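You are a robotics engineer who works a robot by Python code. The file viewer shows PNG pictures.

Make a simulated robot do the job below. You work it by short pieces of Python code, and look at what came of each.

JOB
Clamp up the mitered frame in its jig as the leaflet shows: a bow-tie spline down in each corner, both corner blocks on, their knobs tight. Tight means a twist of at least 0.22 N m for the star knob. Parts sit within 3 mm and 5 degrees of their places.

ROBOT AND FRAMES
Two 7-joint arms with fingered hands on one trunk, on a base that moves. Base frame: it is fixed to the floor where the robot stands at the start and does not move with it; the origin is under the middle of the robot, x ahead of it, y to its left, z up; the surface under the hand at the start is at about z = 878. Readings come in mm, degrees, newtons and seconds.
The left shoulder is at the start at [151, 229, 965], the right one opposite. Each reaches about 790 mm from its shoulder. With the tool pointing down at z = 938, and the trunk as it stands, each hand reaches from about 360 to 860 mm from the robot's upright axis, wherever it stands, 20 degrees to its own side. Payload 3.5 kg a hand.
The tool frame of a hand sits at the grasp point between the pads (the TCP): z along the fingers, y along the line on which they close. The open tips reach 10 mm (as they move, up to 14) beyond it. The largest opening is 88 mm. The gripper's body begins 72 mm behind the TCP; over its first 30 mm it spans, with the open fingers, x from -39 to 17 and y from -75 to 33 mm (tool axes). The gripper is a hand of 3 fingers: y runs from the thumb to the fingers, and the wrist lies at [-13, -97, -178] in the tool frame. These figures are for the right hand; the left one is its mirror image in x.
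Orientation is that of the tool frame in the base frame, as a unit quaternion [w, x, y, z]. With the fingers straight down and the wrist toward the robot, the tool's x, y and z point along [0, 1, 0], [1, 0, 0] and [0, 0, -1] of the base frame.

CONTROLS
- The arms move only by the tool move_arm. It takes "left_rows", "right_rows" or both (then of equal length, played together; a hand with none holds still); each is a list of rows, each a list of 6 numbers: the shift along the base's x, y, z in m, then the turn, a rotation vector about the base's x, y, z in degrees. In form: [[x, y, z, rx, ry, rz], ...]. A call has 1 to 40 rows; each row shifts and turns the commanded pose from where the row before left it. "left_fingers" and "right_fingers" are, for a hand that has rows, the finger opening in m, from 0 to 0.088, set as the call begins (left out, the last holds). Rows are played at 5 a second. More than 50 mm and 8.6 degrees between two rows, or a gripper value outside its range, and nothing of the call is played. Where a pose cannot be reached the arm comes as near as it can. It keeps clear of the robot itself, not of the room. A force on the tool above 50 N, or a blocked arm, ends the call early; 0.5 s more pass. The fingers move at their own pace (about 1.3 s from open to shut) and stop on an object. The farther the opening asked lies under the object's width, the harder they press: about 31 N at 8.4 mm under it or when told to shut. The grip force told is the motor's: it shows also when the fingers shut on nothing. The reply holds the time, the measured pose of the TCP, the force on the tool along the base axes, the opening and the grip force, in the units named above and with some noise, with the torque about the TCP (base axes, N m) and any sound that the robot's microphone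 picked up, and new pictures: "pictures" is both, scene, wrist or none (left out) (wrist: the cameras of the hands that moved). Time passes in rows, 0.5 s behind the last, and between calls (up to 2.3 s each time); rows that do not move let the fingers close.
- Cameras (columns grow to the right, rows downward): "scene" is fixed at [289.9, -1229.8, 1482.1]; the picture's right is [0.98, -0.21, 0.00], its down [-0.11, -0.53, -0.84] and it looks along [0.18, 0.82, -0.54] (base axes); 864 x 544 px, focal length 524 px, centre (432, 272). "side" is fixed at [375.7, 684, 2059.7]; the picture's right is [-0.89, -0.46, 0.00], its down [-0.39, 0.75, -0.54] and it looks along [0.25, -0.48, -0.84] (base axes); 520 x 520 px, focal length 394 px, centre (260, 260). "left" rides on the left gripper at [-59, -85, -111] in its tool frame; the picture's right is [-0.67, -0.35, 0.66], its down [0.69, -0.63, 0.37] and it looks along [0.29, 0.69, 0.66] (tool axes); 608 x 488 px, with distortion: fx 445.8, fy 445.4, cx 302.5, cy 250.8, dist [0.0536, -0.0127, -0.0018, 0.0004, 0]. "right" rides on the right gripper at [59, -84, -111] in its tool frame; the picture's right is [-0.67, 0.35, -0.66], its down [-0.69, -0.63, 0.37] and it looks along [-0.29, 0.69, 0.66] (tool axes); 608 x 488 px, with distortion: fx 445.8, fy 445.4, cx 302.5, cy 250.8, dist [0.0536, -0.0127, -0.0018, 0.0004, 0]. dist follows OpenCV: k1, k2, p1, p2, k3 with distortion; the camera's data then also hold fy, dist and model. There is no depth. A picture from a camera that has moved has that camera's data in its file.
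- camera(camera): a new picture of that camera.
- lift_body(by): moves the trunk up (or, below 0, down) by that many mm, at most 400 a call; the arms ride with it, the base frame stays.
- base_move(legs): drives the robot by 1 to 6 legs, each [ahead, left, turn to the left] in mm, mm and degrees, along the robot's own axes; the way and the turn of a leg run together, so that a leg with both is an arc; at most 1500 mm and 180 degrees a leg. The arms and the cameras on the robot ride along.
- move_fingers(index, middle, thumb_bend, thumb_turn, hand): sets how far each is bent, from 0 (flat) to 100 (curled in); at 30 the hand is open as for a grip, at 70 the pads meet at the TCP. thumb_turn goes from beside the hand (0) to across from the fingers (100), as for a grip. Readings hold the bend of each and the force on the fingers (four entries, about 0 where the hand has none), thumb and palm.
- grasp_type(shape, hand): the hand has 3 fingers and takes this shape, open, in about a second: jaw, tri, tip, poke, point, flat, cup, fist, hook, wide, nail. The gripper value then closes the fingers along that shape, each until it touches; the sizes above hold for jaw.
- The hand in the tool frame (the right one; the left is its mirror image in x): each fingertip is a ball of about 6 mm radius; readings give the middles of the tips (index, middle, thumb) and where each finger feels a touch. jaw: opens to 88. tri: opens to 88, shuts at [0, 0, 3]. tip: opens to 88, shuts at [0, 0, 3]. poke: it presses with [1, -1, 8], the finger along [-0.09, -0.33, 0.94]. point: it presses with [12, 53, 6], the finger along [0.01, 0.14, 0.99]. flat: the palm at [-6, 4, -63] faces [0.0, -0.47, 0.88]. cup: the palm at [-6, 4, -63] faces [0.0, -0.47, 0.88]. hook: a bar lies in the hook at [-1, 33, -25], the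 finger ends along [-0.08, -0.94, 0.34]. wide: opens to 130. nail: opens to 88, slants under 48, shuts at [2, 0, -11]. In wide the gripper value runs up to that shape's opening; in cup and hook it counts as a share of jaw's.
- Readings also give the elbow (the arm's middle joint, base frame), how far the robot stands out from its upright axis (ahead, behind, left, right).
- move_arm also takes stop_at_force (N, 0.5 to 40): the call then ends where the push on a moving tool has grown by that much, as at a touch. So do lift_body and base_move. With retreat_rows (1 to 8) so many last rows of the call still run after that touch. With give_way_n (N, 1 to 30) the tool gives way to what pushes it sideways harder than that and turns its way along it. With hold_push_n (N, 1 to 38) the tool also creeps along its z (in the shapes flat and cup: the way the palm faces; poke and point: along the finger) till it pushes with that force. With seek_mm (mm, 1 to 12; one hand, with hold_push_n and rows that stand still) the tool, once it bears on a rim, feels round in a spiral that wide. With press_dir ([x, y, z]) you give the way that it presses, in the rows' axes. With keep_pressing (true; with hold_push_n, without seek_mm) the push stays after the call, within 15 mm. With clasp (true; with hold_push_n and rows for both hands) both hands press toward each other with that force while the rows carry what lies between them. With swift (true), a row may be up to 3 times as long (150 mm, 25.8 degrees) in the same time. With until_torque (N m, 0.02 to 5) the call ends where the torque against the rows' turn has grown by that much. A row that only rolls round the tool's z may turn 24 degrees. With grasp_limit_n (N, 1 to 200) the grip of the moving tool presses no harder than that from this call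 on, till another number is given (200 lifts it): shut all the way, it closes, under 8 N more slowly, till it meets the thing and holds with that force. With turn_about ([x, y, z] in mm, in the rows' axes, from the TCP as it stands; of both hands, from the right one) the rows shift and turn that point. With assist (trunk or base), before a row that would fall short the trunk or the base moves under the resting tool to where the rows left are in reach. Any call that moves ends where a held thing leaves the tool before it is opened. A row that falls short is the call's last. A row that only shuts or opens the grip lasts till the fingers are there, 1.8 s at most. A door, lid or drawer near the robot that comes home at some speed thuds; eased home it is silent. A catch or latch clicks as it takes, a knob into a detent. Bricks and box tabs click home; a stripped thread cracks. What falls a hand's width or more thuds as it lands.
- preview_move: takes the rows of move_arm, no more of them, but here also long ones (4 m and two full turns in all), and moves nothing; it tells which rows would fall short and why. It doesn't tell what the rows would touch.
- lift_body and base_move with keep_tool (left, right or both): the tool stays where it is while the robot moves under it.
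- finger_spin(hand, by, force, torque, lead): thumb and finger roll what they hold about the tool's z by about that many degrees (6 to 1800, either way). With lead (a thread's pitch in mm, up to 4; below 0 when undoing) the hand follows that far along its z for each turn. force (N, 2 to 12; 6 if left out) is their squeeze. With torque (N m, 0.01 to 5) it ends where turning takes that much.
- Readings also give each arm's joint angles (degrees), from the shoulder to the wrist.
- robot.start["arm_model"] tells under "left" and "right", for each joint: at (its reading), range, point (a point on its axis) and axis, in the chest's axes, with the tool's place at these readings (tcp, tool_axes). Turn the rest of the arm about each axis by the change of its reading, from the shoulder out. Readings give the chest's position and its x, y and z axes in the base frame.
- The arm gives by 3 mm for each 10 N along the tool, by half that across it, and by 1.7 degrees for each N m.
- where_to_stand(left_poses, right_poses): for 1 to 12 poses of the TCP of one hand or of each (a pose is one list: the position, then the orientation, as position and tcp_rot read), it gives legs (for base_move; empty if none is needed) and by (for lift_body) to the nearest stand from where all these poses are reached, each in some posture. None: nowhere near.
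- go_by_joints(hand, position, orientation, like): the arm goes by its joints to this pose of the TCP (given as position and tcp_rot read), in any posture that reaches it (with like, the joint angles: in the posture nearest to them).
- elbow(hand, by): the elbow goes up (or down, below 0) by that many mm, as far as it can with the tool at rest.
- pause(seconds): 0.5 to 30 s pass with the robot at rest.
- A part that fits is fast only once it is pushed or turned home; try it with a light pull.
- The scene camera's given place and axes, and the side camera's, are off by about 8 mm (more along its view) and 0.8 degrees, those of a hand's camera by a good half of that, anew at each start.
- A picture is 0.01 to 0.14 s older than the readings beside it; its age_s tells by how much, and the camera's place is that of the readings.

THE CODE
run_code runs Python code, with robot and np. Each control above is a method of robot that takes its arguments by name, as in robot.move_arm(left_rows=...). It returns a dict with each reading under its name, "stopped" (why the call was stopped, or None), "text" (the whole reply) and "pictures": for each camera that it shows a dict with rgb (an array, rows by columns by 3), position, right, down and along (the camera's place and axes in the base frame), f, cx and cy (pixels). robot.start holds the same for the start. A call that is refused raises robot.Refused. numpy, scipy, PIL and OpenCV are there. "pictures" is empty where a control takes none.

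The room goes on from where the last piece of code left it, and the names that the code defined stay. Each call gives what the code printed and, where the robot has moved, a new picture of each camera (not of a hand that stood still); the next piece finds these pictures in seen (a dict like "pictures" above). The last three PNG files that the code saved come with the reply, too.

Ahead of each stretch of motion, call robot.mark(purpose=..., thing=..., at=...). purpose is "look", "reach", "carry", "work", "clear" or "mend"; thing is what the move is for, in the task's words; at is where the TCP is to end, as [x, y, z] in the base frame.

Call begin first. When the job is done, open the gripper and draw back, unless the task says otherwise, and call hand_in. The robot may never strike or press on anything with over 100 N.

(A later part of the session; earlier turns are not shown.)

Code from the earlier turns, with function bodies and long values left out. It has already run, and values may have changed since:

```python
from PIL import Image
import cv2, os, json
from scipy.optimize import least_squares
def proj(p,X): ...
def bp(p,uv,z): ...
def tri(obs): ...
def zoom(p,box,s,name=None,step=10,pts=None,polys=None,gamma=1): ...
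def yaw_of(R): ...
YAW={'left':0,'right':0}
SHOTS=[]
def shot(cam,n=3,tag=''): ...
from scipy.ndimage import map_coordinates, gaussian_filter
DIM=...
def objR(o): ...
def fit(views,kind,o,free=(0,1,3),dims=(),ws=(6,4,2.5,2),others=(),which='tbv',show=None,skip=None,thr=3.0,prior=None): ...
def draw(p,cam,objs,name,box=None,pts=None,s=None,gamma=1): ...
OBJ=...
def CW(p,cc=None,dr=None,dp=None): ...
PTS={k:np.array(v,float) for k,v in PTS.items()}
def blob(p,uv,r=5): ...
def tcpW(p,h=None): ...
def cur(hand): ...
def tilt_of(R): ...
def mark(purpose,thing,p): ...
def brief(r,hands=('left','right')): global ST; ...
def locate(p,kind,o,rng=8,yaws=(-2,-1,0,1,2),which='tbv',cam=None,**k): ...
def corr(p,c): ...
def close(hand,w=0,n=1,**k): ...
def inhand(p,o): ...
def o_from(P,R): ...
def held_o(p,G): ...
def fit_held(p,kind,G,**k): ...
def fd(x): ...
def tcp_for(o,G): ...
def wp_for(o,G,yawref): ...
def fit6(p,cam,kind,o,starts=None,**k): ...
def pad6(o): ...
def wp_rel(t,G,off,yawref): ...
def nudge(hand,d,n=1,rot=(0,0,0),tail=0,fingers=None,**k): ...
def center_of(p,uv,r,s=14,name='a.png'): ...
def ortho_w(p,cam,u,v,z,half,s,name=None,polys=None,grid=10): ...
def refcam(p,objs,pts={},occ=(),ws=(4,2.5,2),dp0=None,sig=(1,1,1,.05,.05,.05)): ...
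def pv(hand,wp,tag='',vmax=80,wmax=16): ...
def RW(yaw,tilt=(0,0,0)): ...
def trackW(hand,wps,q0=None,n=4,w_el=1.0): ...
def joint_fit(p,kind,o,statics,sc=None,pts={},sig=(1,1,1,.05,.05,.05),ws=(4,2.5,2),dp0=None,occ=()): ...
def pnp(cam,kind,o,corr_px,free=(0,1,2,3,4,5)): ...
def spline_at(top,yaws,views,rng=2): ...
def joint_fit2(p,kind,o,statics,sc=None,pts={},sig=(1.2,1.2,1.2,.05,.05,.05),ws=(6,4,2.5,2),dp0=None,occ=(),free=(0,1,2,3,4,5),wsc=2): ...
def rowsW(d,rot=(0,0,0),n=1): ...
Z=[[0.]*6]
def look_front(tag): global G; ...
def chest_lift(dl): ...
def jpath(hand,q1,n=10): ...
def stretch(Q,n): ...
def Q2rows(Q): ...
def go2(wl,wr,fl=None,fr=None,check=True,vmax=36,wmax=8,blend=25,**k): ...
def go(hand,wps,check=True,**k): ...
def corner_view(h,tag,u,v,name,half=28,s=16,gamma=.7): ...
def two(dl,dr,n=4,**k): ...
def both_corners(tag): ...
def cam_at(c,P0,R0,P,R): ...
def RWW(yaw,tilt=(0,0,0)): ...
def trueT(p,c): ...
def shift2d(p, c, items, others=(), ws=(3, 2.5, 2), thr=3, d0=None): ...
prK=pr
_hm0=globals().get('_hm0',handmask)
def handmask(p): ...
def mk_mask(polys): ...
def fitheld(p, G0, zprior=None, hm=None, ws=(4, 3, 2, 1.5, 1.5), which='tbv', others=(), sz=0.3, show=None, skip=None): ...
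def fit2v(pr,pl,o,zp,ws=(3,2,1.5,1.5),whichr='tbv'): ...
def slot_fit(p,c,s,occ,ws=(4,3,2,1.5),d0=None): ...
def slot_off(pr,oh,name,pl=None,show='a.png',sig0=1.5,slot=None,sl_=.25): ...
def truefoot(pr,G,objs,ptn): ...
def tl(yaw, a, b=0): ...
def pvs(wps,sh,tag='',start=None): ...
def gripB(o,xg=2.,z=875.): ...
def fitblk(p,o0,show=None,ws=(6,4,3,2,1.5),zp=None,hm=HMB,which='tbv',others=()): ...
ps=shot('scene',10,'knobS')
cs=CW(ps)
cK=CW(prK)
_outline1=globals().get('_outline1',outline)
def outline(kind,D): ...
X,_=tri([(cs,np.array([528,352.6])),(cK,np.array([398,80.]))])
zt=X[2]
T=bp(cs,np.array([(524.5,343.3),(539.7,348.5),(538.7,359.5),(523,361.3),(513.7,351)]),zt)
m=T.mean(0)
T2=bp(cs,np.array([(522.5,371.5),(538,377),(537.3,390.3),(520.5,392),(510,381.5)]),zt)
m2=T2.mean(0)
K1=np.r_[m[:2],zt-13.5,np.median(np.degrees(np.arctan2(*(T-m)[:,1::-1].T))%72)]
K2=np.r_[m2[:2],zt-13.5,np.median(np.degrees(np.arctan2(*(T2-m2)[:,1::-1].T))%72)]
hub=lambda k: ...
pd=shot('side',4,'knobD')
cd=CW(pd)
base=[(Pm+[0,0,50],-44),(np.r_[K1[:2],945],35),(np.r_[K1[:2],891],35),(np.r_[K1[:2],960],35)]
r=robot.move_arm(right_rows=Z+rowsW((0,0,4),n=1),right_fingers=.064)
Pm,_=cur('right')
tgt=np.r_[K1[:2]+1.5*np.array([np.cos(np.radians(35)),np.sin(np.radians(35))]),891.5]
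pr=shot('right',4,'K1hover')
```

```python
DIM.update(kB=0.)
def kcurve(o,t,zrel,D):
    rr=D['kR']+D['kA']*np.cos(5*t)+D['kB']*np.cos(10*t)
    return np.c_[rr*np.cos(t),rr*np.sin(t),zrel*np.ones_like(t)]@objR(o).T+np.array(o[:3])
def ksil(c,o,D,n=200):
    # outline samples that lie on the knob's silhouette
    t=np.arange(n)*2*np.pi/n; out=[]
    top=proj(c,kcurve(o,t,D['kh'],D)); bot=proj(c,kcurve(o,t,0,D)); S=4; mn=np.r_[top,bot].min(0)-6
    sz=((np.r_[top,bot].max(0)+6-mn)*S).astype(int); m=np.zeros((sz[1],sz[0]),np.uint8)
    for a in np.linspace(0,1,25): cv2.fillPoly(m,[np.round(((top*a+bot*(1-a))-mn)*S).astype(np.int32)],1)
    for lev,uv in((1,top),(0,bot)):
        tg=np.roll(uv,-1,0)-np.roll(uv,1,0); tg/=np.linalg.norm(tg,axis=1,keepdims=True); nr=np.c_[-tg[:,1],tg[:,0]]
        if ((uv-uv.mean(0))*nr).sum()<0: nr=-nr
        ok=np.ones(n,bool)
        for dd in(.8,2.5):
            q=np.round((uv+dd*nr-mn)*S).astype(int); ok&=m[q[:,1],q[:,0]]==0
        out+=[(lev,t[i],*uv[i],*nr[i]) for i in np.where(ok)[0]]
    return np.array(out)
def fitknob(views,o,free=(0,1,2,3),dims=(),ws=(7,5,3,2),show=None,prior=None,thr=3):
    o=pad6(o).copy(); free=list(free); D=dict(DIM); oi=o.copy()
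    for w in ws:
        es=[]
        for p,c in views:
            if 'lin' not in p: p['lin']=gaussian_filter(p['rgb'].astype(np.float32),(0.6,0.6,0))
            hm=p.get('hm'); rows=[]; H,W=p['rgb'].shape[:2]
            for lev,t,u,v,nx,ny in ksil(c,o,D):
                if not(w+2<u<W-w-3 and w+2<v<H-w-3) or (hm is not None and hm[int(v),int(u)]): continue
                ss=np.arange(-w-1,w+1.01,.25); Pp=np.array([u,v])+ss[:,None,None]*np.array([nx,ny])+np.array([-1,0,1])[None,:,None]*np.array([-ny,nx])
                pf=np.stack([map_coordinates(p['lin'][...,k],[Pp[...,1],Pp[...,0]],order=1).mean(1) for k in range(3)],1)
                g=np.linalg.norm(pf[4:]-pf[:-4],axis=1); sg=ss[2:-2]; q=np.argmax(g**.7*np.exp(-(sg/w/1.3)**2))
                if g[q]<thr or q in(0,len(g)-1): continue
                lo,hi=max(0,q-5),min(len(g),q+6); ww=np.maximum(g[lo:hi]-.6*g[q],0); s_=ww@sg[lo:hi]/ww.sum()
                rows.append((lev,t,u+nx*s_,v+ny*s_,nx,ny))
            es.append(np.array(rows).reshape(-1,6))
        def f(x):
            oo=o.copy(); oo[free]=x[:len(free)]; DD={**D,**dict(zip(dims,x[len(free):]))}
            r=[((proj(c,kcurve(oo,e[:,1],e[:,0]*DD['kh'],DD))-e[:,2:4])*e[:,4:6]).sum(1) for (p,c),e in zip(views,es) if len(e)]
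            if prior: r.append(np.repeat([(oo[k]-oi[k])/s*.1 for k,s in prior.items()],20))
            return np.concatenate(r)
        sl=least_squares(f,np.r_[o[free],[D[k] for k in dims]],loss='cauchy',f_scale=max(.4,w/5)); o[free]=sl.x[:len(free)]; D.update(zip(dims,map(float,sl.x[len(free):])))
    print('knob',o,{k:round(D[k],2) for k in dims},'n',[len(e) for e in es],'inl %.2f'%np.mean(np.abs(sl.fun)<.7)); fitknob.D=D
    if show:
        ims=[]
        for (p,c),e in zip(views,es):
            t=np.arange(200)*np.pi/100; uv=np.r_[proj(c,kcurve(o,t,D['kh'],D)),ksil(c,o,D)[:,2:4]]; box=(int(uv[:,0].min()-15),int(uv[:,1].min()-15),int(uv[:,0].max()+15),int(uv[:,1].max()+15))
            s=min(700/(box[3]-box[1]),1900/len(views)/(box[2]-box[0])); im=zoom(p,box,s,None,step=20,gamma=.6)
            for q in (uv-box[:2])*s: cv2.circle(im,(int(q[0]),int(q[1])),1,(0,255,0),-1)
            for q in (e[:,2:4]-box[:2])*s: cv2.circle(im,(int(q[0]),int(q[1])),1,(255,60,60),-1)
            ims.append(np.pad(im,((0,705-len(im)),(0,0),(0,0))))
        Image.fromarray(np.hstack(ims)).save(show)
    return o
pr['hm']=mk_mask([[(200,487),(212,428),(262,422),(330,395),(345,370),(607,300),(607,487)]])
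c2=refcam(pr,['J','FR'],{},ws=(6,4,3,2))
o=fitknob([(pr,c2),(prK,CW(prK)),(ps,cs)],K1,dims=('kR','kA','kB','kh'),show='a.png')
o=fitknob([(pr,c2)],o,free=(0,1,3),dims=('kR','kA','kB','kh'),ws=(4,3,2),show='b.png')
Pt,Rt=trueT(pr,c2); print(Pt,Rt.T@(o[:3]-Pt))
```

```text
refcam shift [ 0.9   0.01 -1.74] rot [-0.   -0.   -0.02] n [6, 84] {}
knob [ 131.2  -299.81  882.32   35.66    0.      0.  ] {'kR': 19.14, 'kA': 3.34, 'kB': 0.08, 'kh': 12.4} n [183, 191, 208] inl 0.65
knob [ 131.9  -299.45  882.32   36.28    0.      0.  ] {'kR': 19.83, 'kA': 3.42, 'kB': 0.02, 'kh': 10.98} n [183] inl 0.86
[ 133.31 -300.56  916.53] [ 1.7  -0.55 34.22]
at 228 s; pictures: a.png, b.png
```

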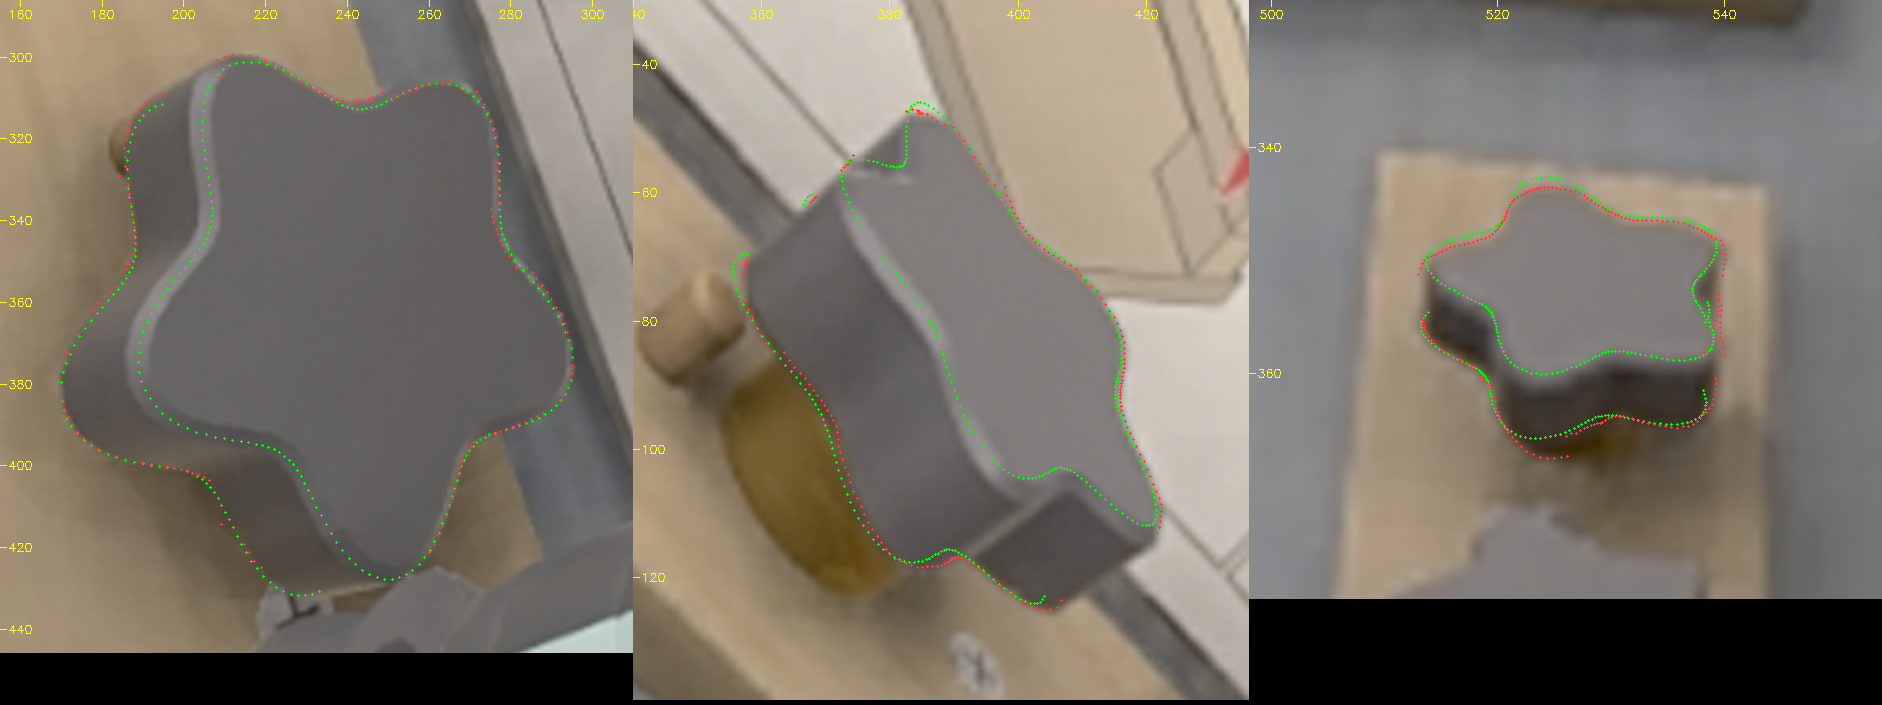

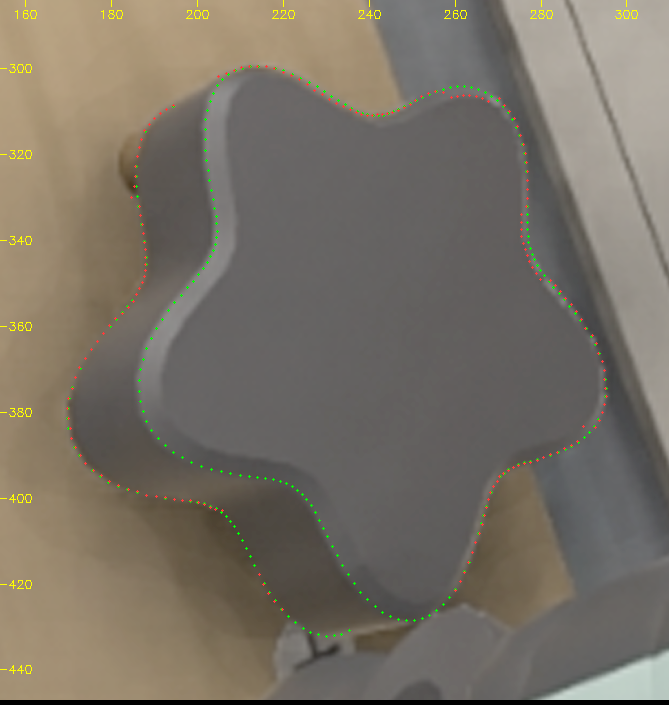

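```python
DIM.update(kR=19.75,kA=3.4,kB=0.,kh=11.)
K1=o.copy(); Pm,_=cur('right'); YAW['right']=34.9
go('right',[(Pm+[-.6,2.5,-25.6],38.7)],vmax=13)
pr=shot('right',3,'K1pre')
HMK=mk_mask([[(200,487),(205,440),(225,425),(262,420),(320,400),(345,370),(370,320),(350,298),(325,296),(300,265),(300,240),(607,100),(607,487)]]); pr['hm']=HMK
o=fitknob([(pr,CW(pr))],K1,show='a.png'); g=inhand(pr,o)[0]; print(g,o[3]-yaw_of(tcpW(pr)[1]))
```

```text
t 229.2 stopped: None
  right W [ 131.51 -299.12  893.71] yaw 38.55 tilt [0.05 0.29] (read [ 131.8 -299.1  894.3] ) F [-0.2 -1.2  0.1] M [0.01 0.01 0.03] w 63.7 g 0.0 
     q [35.3, 45.4, -26.0, 70.1, 89.4, -65.8, -13.2] el [-221. -414. 1097.] ff [0.0, 0.0, 0.0, 0.0, 0.0, 0.0] tips [[5.4, 38.6, 3.7], [-9.0, 37.5, 2.9], [0.3, -39.4, 2.4]]
  >> ["right joints allow a turn about the tool's z of: [160.0, -50.0]"]
knob [ 129.92 -300.42  884.35   36.38    0.      0.  ] {} n [163] inl 0.85
[-0.06 -2.02  9.37] -2.1722927856854994
at 229 s; pictures: scene, right, side, a.png
```

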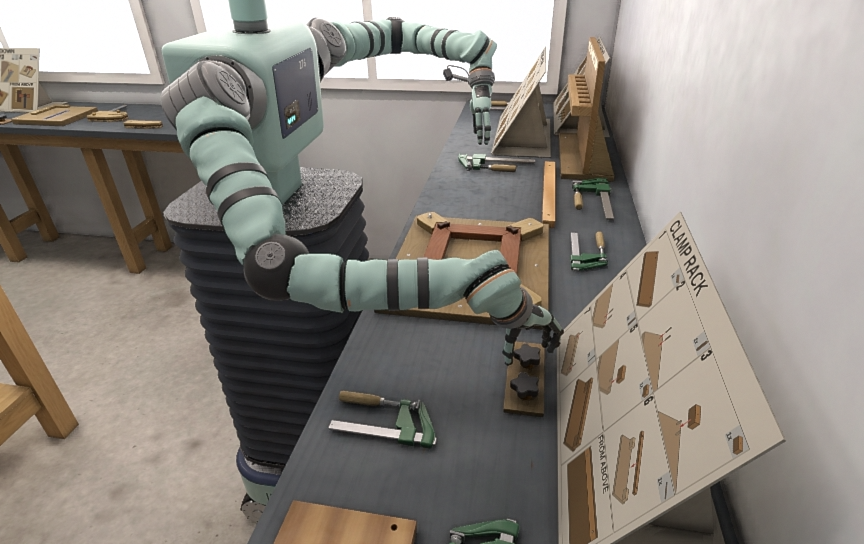

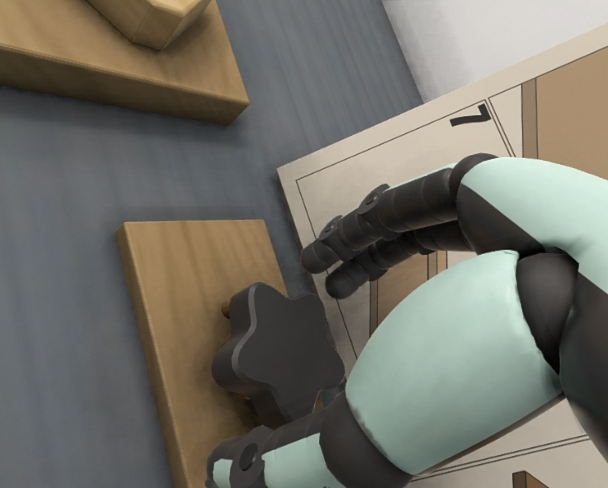

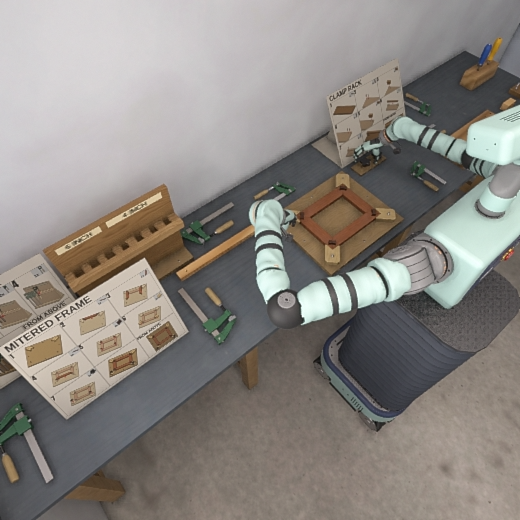

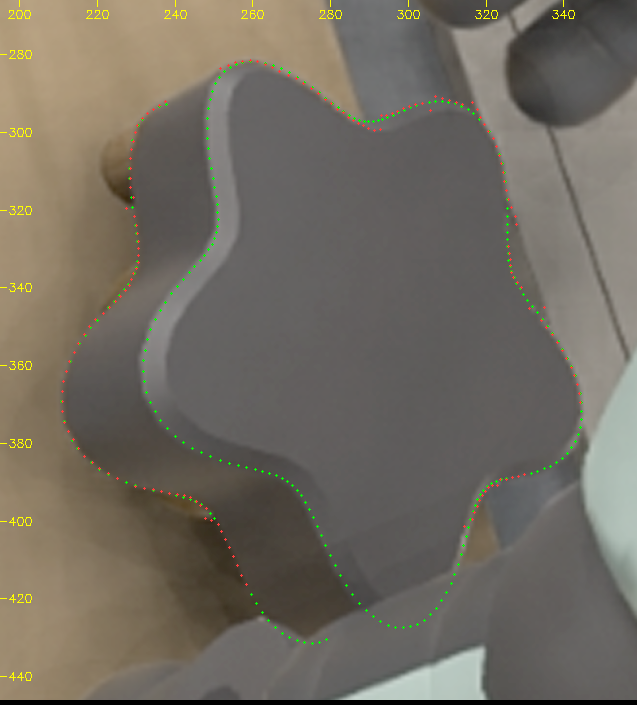

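```python
r=robot.move_arm(right_rows=rowsW((-.3,.3,-.6),n=1)+Z*3,right_fingers=0,grasp_limit_n=14); brief(r,('right',))
pr=shot('right',3,'K1held')
HMK=mk_mask([[(215,487),(225,400),(250,385),(300,382),(335,370),(350,330),(335,322),(312,300),(298,280),(300,250),(607,100),(607,487)]]); pr['hm']=HMK
o=fitknob([(pr,CW(pr))],o,show='a.png'); g=inhand(pr,o)[0]; print(g,o[3]-yaw_of(tcpW(pr)[1]))
```

```text
t 231.4 stopped: None
  right W [ 131.93 -299.01  892.9 ] yaw 38.46 tilt [0.05 0.13] (read [ 131.8 -299.   893.8] ) F [-0.1  0.4 -0.5] M [-0.02  0.   -0.02] w 30.5 g 9.5 
     q [35.3, 45.4, -26.0, 70.0, 89.4, -65.7, -13.3] el [-221. -414. 1097.] ff [5.6, 3.8, 0.0, 0.1, 9.1, 0.1] tips [[6.5, 20.2, 3.7], [-8.8, 20.2, 3.1], [0.0, -23.2, 3.1]]
  >> ["right joints allow a turn about the tool's z of: [150.0, -50.0]"]
knob [ 129.7  -301.01  884.26   35.71    0.      0.  ] {} n [109] inl 0.83
[-0.2  -2.98  8.64] -2.750524357393921
at 231 s; pictures: scene, right, side, a.png
```

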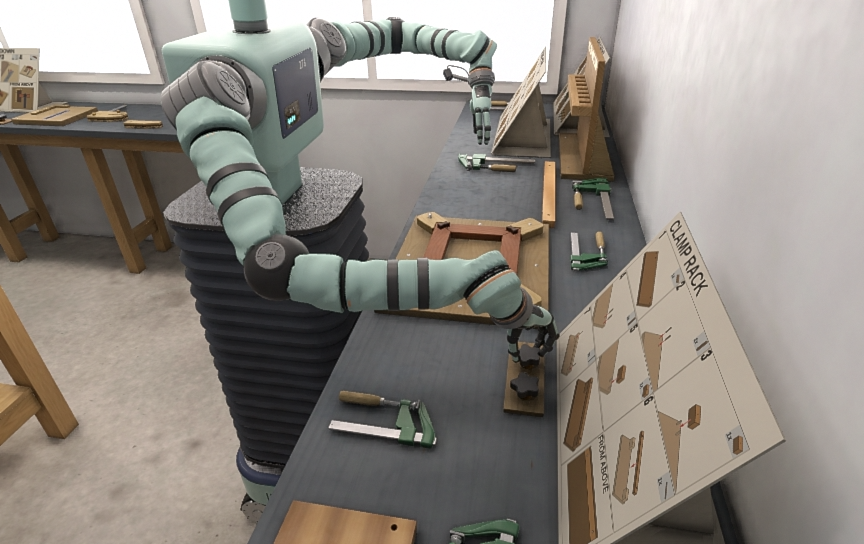

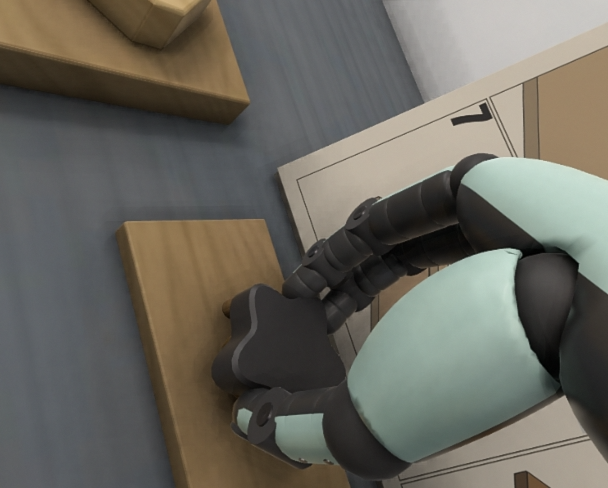

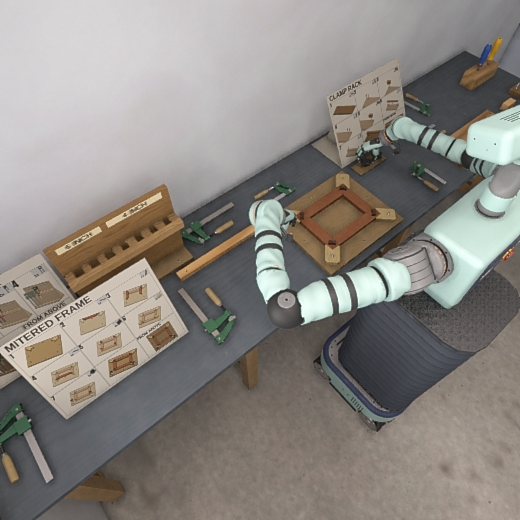

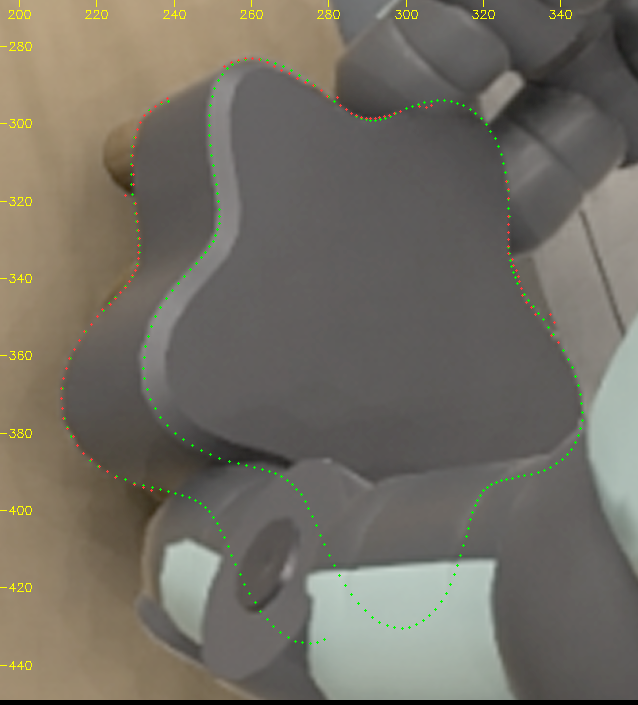

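```python
G=inhand(pr,o)
mark('carry','star knob',(-120,150,930))
r=robot.move_arm(right_rows=rowsW((0,0,24),n=5),stop_at_force=6); brief(r,('right',))
pr=shot('right',3,'K1up'); pr['hm']=HMK; ps=shot('scene',5,'K1upS')
o=fitknob([(pr,CW(pr))],held_o(pr,G),free=(0,1,2,3,4,5),ws=(4,3,2),prior={2:1.,4:2,5:2},show='a.png'); G1=inhand(pr,o); print(G1[0],np.degrees(G1[1][:2,2]))
zoom(pr,(130,260,360,460),5,'b.png',step=20,gamma=.6); zoom(ps,(495,315,565,400),11,'c.png',gamma=.7)
```

```text
t 232.7 stopped: None
  right W [ 132.44 -298.66  917.23] yaw 38.59 tilt [0.04 0.17] (read [ 133.3 -299.2  917.5] ) F [ 0.2 -0.5 -0. ] M [-0.01 -0.03  0.01] w 29.9 g 9.6 
     q [36.2, 47.5, -25.9, 73.3, 90.6, -68.3, -9.6] el [-216. -420. 1108.] ff [5.6, 3.7, 0.1, 0.0, 9.2, 0.0] tips [[6.5, 20.2, 3.7], [-8.3, 18.5, 3.3], [0.0, -23.2, 3.1]]
  >> ["right joints allow a turn about the tool's z of: [160.0, -50.0]"]
knob [ 129.79 -300.61  908.63   36.13    1.19    0.66] {} n [108] inl 0.95
[ 0.11 -3.27  8.6 ] [-1.21 -0.34]
at 233 s; pictures: scene, right, side, a.png, b.png, c.png
```

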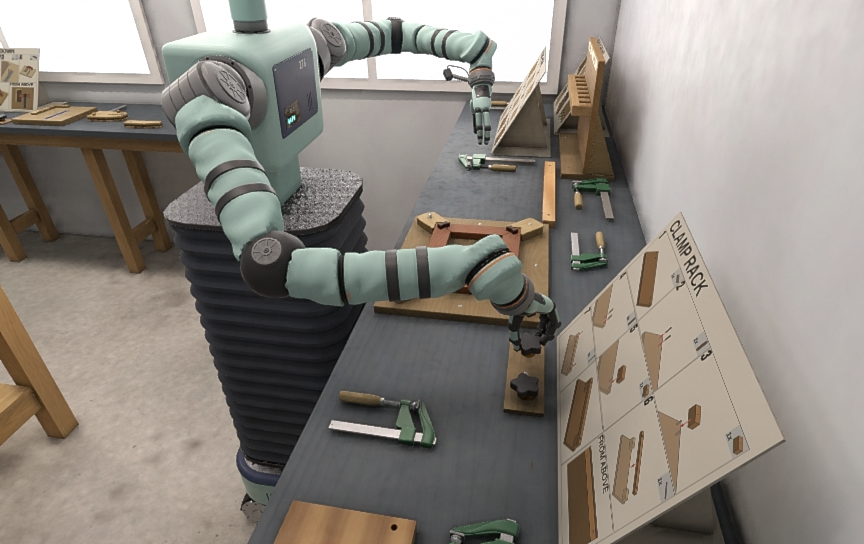

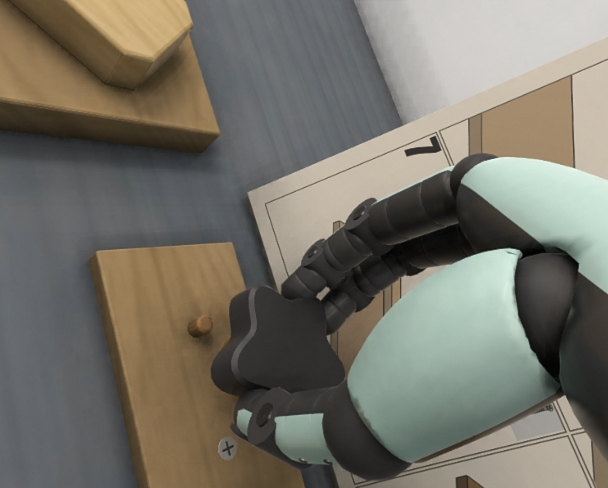

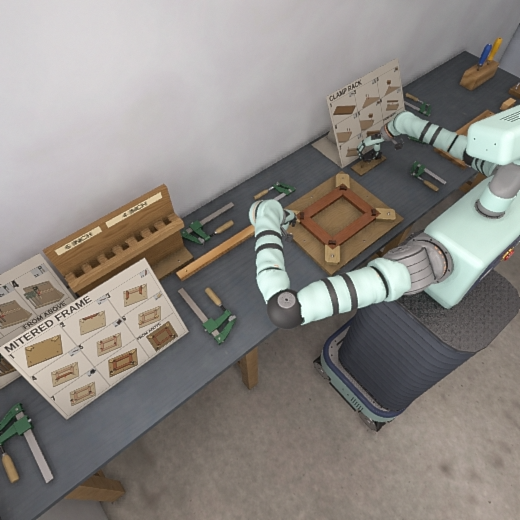

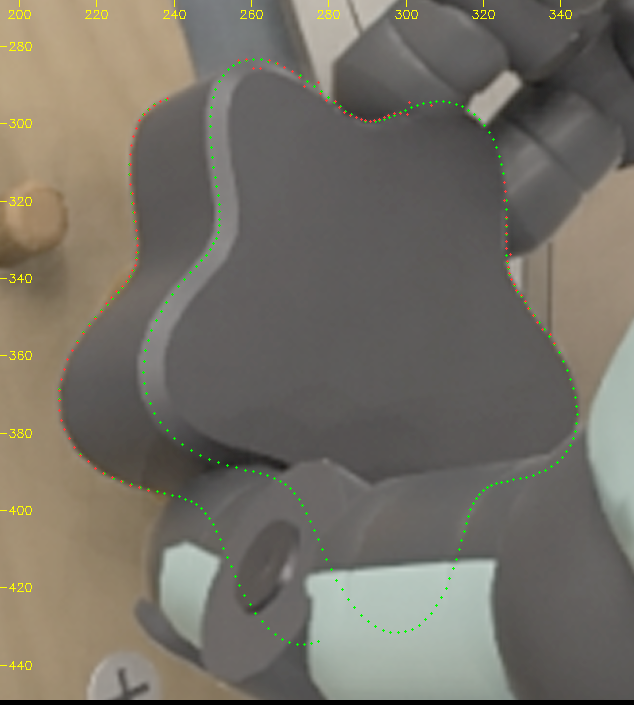

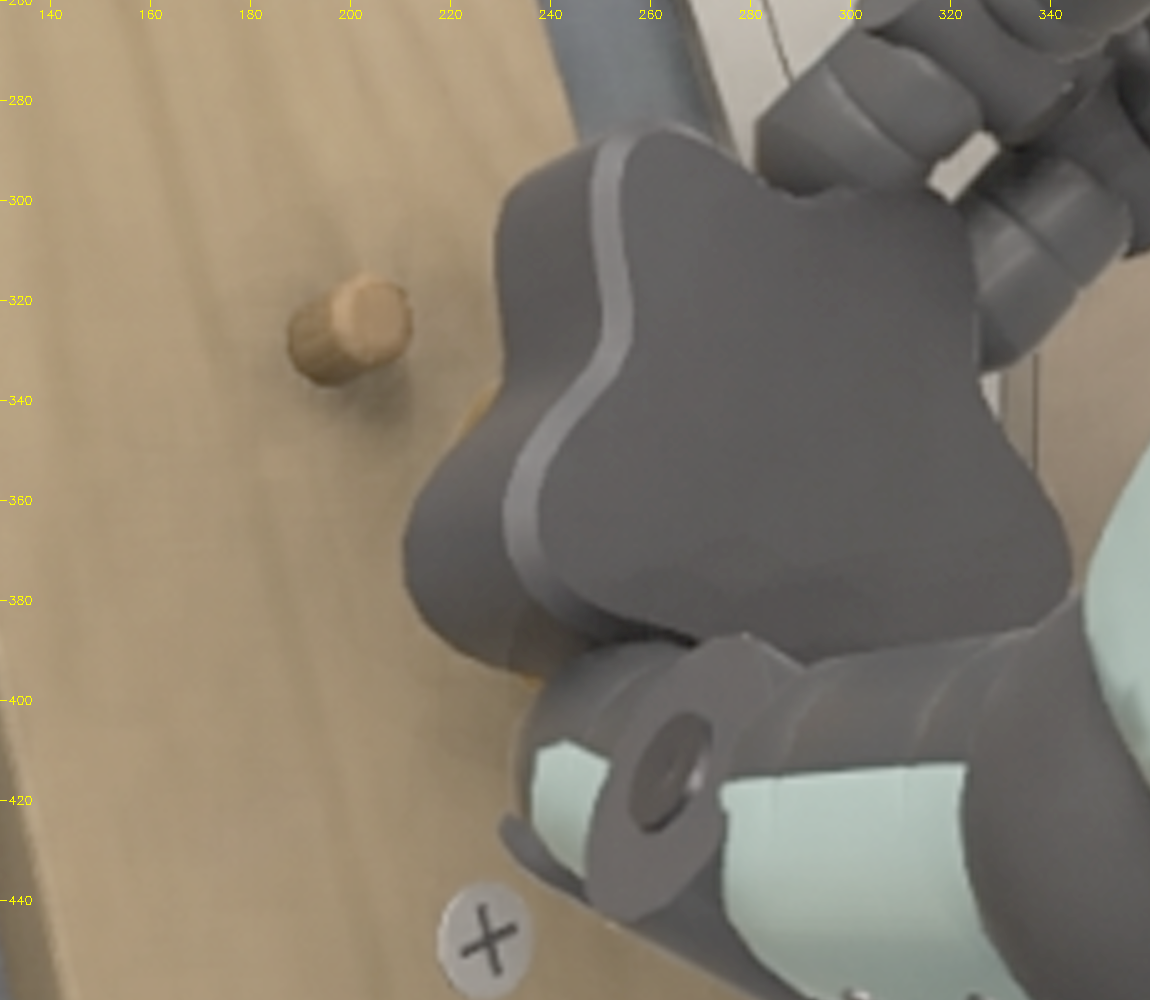

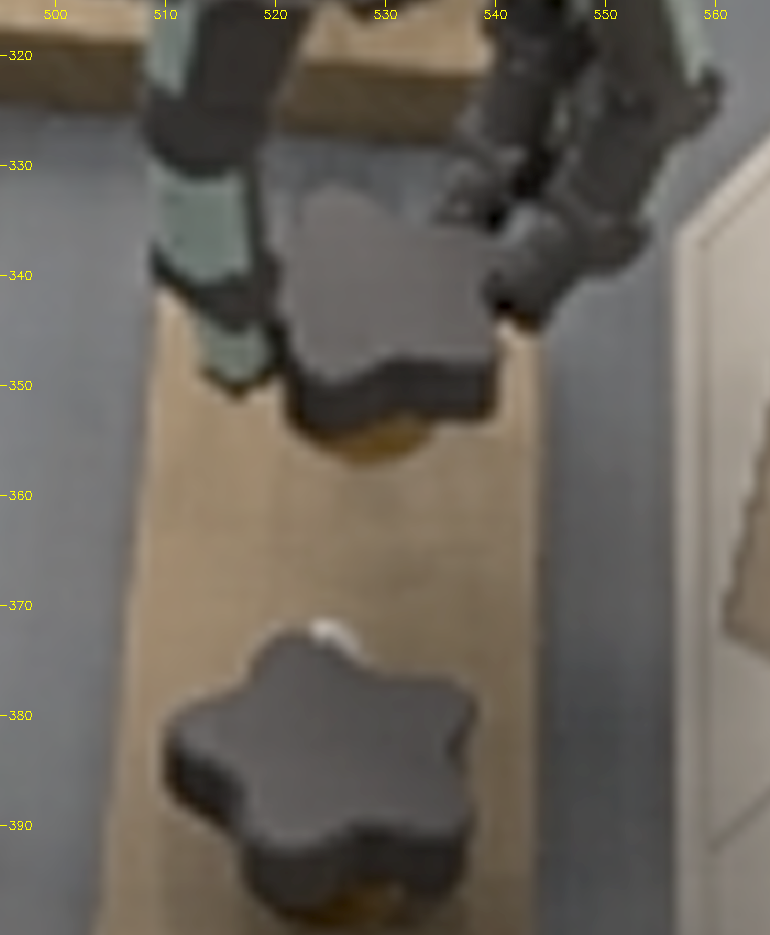

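```python
G=(np.array([0,-3.15,8.6]),G[1])
Pm,_=cur('right'); YAW['right']=38.6
w=wp_for(np.array([-120,149.9,924.8,137.3,0,0.]),G,140); print(w)
go('right',[(Pm+[-6,8,32],42),(w[0]+[0,0,17],w[1],w[2]),w],vmax=38,blend=22)
pr=shot('right',4,'K1hov'); pl=shot('left',4,'K1hovL'); pr['hm']=HMK
o=fitknob([(pr,CW(pr))],held_o(pr,G),free=(0,1,2,3,4,5),ws=(4,3,2),prior={2:1.,4:2,5:2},show='a.png'); G1=inhand(pr,o); print(G1[0],np.degrees(G1[1][:2,2]))
draw(pl,CW(pl),[('K',o),hub(o),OBJ['CL']],'b.png',box=(470,30,608,190),gamma=.7)
```

```text
(array([-122.41,  151.94,  933.4 ]), np.float64(140.05052435739393), array([-0.14,  0.02, -0.  ]))
t 237.4 stopped: None
  right W [-122.94  152.9   934.72] yaw 139.95 tilt [0.23 0.15] (read [-123.6  151.7  934.4] ) F [-0.5 -0.6 -0.7] M [-0.01  0.01  0.01] w 28.7 g 14.0 
     q [57.0, 2.4, -57.7, 76.5, 112.8, -100.1, -36.2] el [-148. -168. 1093.] ff [9.7, 7.0, 0.0, 0.1, 12.9, 0.1] tips [[4.5, 20.2, 2.9], [-8.1, 20.3, 2.6], [-0.8, -22.8, 2.9]]
  >> ["right joints allow a turn about the tool's z of: [120.0, -60.0]"]
knob [-120.84  151.83  925.62  137.21   -0.72    0.87] {} n [108] inl 0.92
[-0.51 -2.33  9.09] [-1.19  0.06]
at 237 s; pictures: scene, right, side, a.png, b.png
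```

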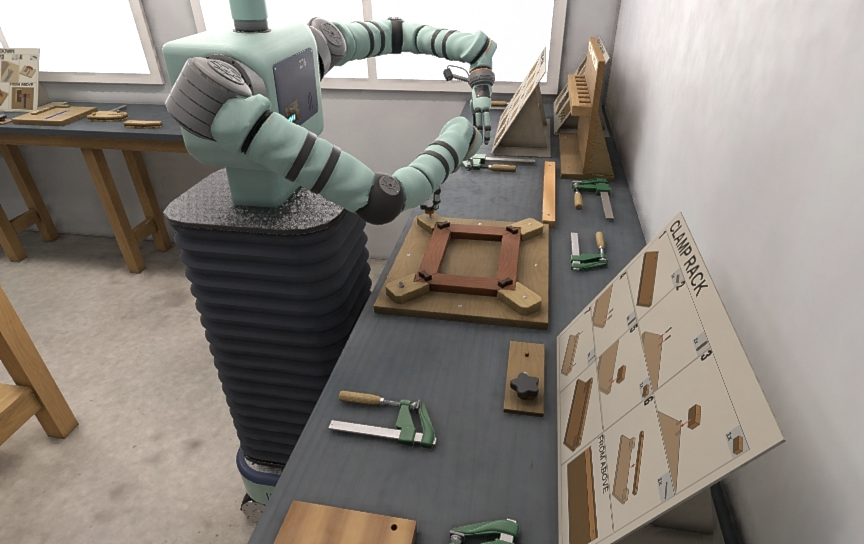

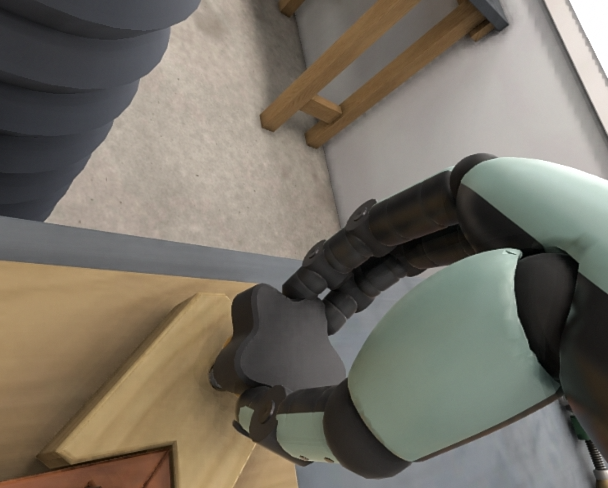

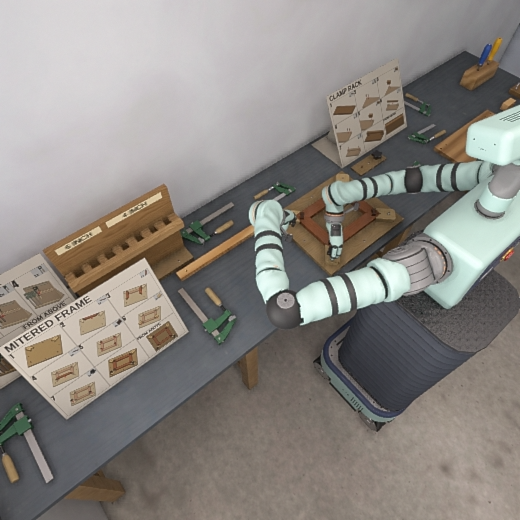

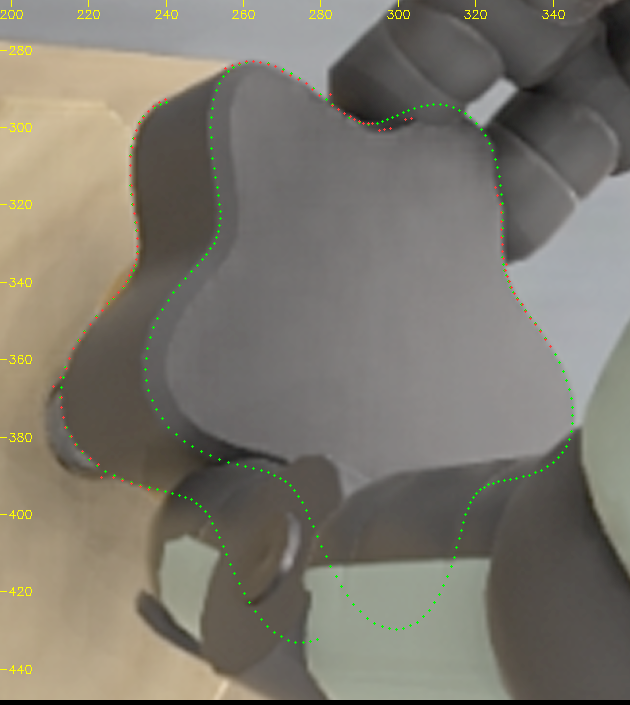

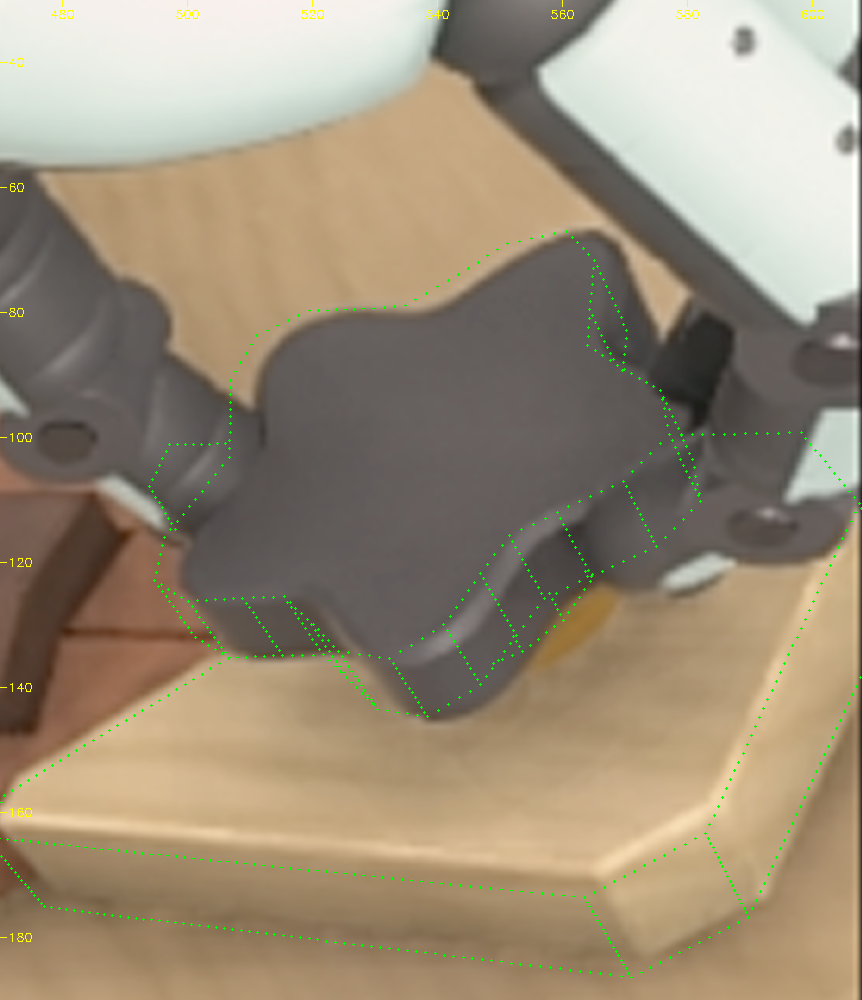

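```python
pB=[p for p in SHOTS if p['tag']=='B2relL'][-1]
cb=refcam(pB,['J','RL','RB','FL'],{'SL':blob(pB,proj(CW(pB),PTS['SL']),6),'stL':(547.7,126.2)},occ=[OBJ['CL'],OBJ['Q2'],OBJ['Q3']],ws=(5,3,2))
oc=fit([(pB,cb)],'C',OBJ['CL'][1],others=[OBJ['RL'],OBJ['RF']],ws=(3,2,1.5)); OBJ['CL']=('C',oc)
HMLK=mk_mask([[(440,0),(607,0),(607,128),(562,128),(560,112),(578,92),(578,78),(540,48),(470,62),(512,95),(512,105),(495,120),(440,120)]])
def knob2(pr,pl,o0,show='a.png',hmL=HMLK,hmR=HMK,free=(0,1,2,3,4,5)):
    pl['hm']=_hm0(pl)|hmL; pr['hm']=hmR; occ=[('K',o0),OBJ['Q2'],OBJ['Q3']]
    c3=refcam(pl,['J','RL','RB','FL','CL'],{'SL':blob(pl,proj(CW(pl),PTS['SL']),6)},occ=occ,ws=(6,4,3,2))
    c2=refcam(pr,['J','CL'],{},occ=[('K',o0)],ws=(7,5,3,2),sig=(1.5,1.5,1.5,.05,.05,.05))
    Pt,Rt=trueT(pr,c2); g=inhand(pr,o0); o1=o_from(Pt+Rt@g[0],Rt@g[1]); print('right only',o1)
    pl['hm']=hmL
    o=fitknob([(pr,c2),(pl,c3)],o1,free=free,ws=(5,3,2,1.5),prior={4:2,5:2} if 4 in free else None,show=show)
    print('hub foot',o[:3]+objR(o)@[0,0,-12.3]); return o,c2,c3
ok,c2,c3=knob2(pr,pl,o)
draw(pl,c3,[('K',ok),hub(ok),OBJ['CL']],'b.png',box=(470,30,608,190),gamma=.7)
draw(pr,c2,[('K',ok),hub(ok),OBJ['CL'],OBJ['J']],'c.png',box=(0,240,400,488),gamma=.7)
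```

```text
refcam shift [ 0.28 -0.14 -0.67] rot [ 0.01 -0.05  0.05] n [93, 117, 108, 80] {'SL': [-0.4, -0.3], 'stL': [0.3, -0.8]}
C [-120.37  148.94  879.2   -45.26] {} n [186] med 0.1
refcam shift [ 1.31 -0.12 -0.32] rot [ 0.01 -0.06  0.1 ] n [75, 117, 106, 79, 84] {'SL': [-0.3, -0.3]}
refcam shift [-0.7   0.4  -2.48] rot [-0.04  0.02  0.03] n [0, 141] {}
right only [-121.44  152.32  923.21  137.18   -0.68    0.85]
knob [-121.35  152.2   923.2   137.09   -0.7     0.99] {} n [109, 129] inl 0.93
hub foot [-121.56  152.05  910.91]
at 237 s; pictures: a.png, b.png, c.png
```

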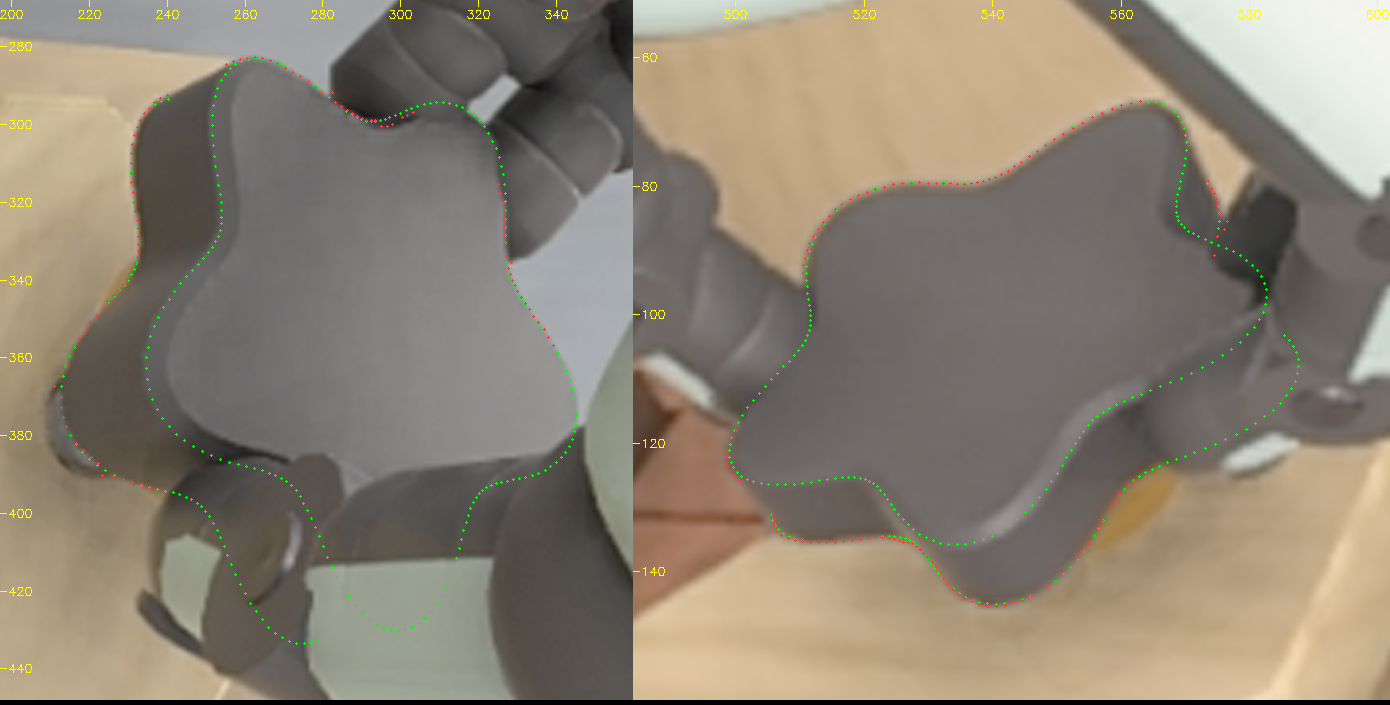

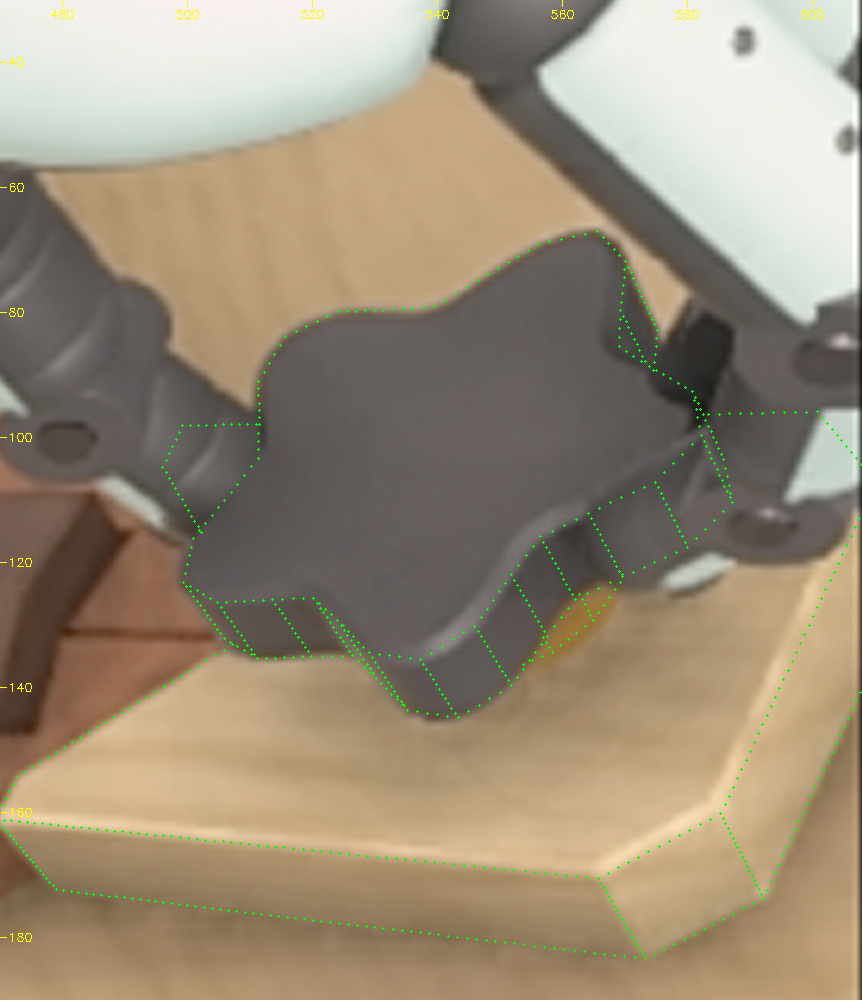

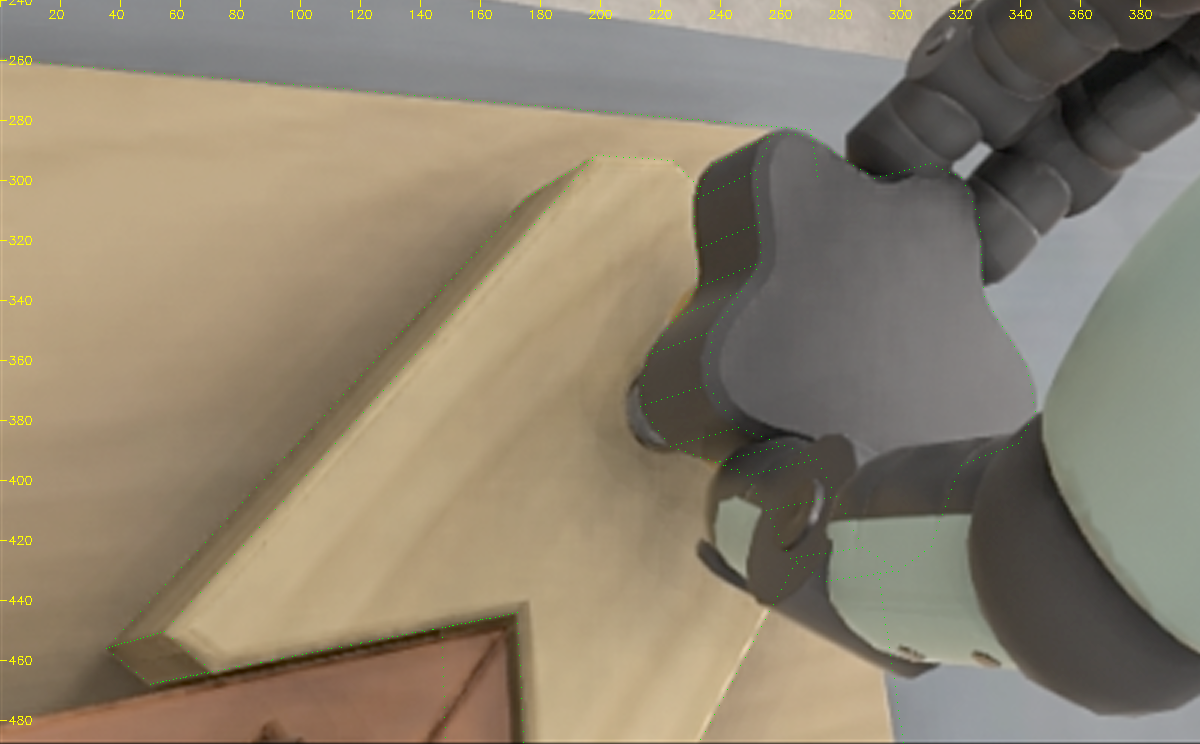

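```python
G=inhand(pr,o)
nudge('right',(1.15,-2.55,-.3),n=2,rot=(.6,-.8,0),tail=1)
pr=shot('right',3,'K1hov2'); pl=shot('left',3,'K1hov2L')
ok,c2,c3=knob2(pr,pl,held_o(pr,G))
foot=ok[:3]+objR(ok)@[0,0,-12.3]; d=np.array([-120.1,149.6])-foot[:2]; print(d)
```

```text
t 238.2 stopped: None
  right W [-121.47  150.08  933.23] yaw 140.06 tilt [ 0.7  -0.56] (read [-121.   148.4  934.3] ) F [-0.1  0.6 -1.4] M [-0.02 -0.01 -0.01] w 28.7 g 14.1 
     q [56.3, 3.1, -57.5, 77.6, 112.0, -99.7, -36.7] el [-148. -175. 1091.] ff [9.7, 7.1, 0.0, 0.1, 12.8, 0.0] tips [[4.5, 20.2, 2.9], [-8.1, 20.3, 2.6], [-0.8, -22.8, 2.9]]
  >> ["right joints allow a turn about the tool's z of: [110.0, -60.0]"]
refcam shift [ 1.28 -0.1  -0.32] rot [ 0.01 -0.06  0.11] n [75, 116, 106, 78, 83] {'SL': [-0.3, -0.2]}
refcam shift [-0.65 -0.1  -2.73] rot [-0.04  0.03  0.05] n [0, 146] {}
right only [-119.78  149.08  921.47  137.27   -0.21    0.13]
knob [-119.67  148.93  921.55  137.04   -0.15    0.27] {} n [109, 135] inl 0.92
hub foot [-119.72  148.9   909.25]
[-0.38  0.7 ]
at 238 s; pictures: scene, right, side, a.png
```

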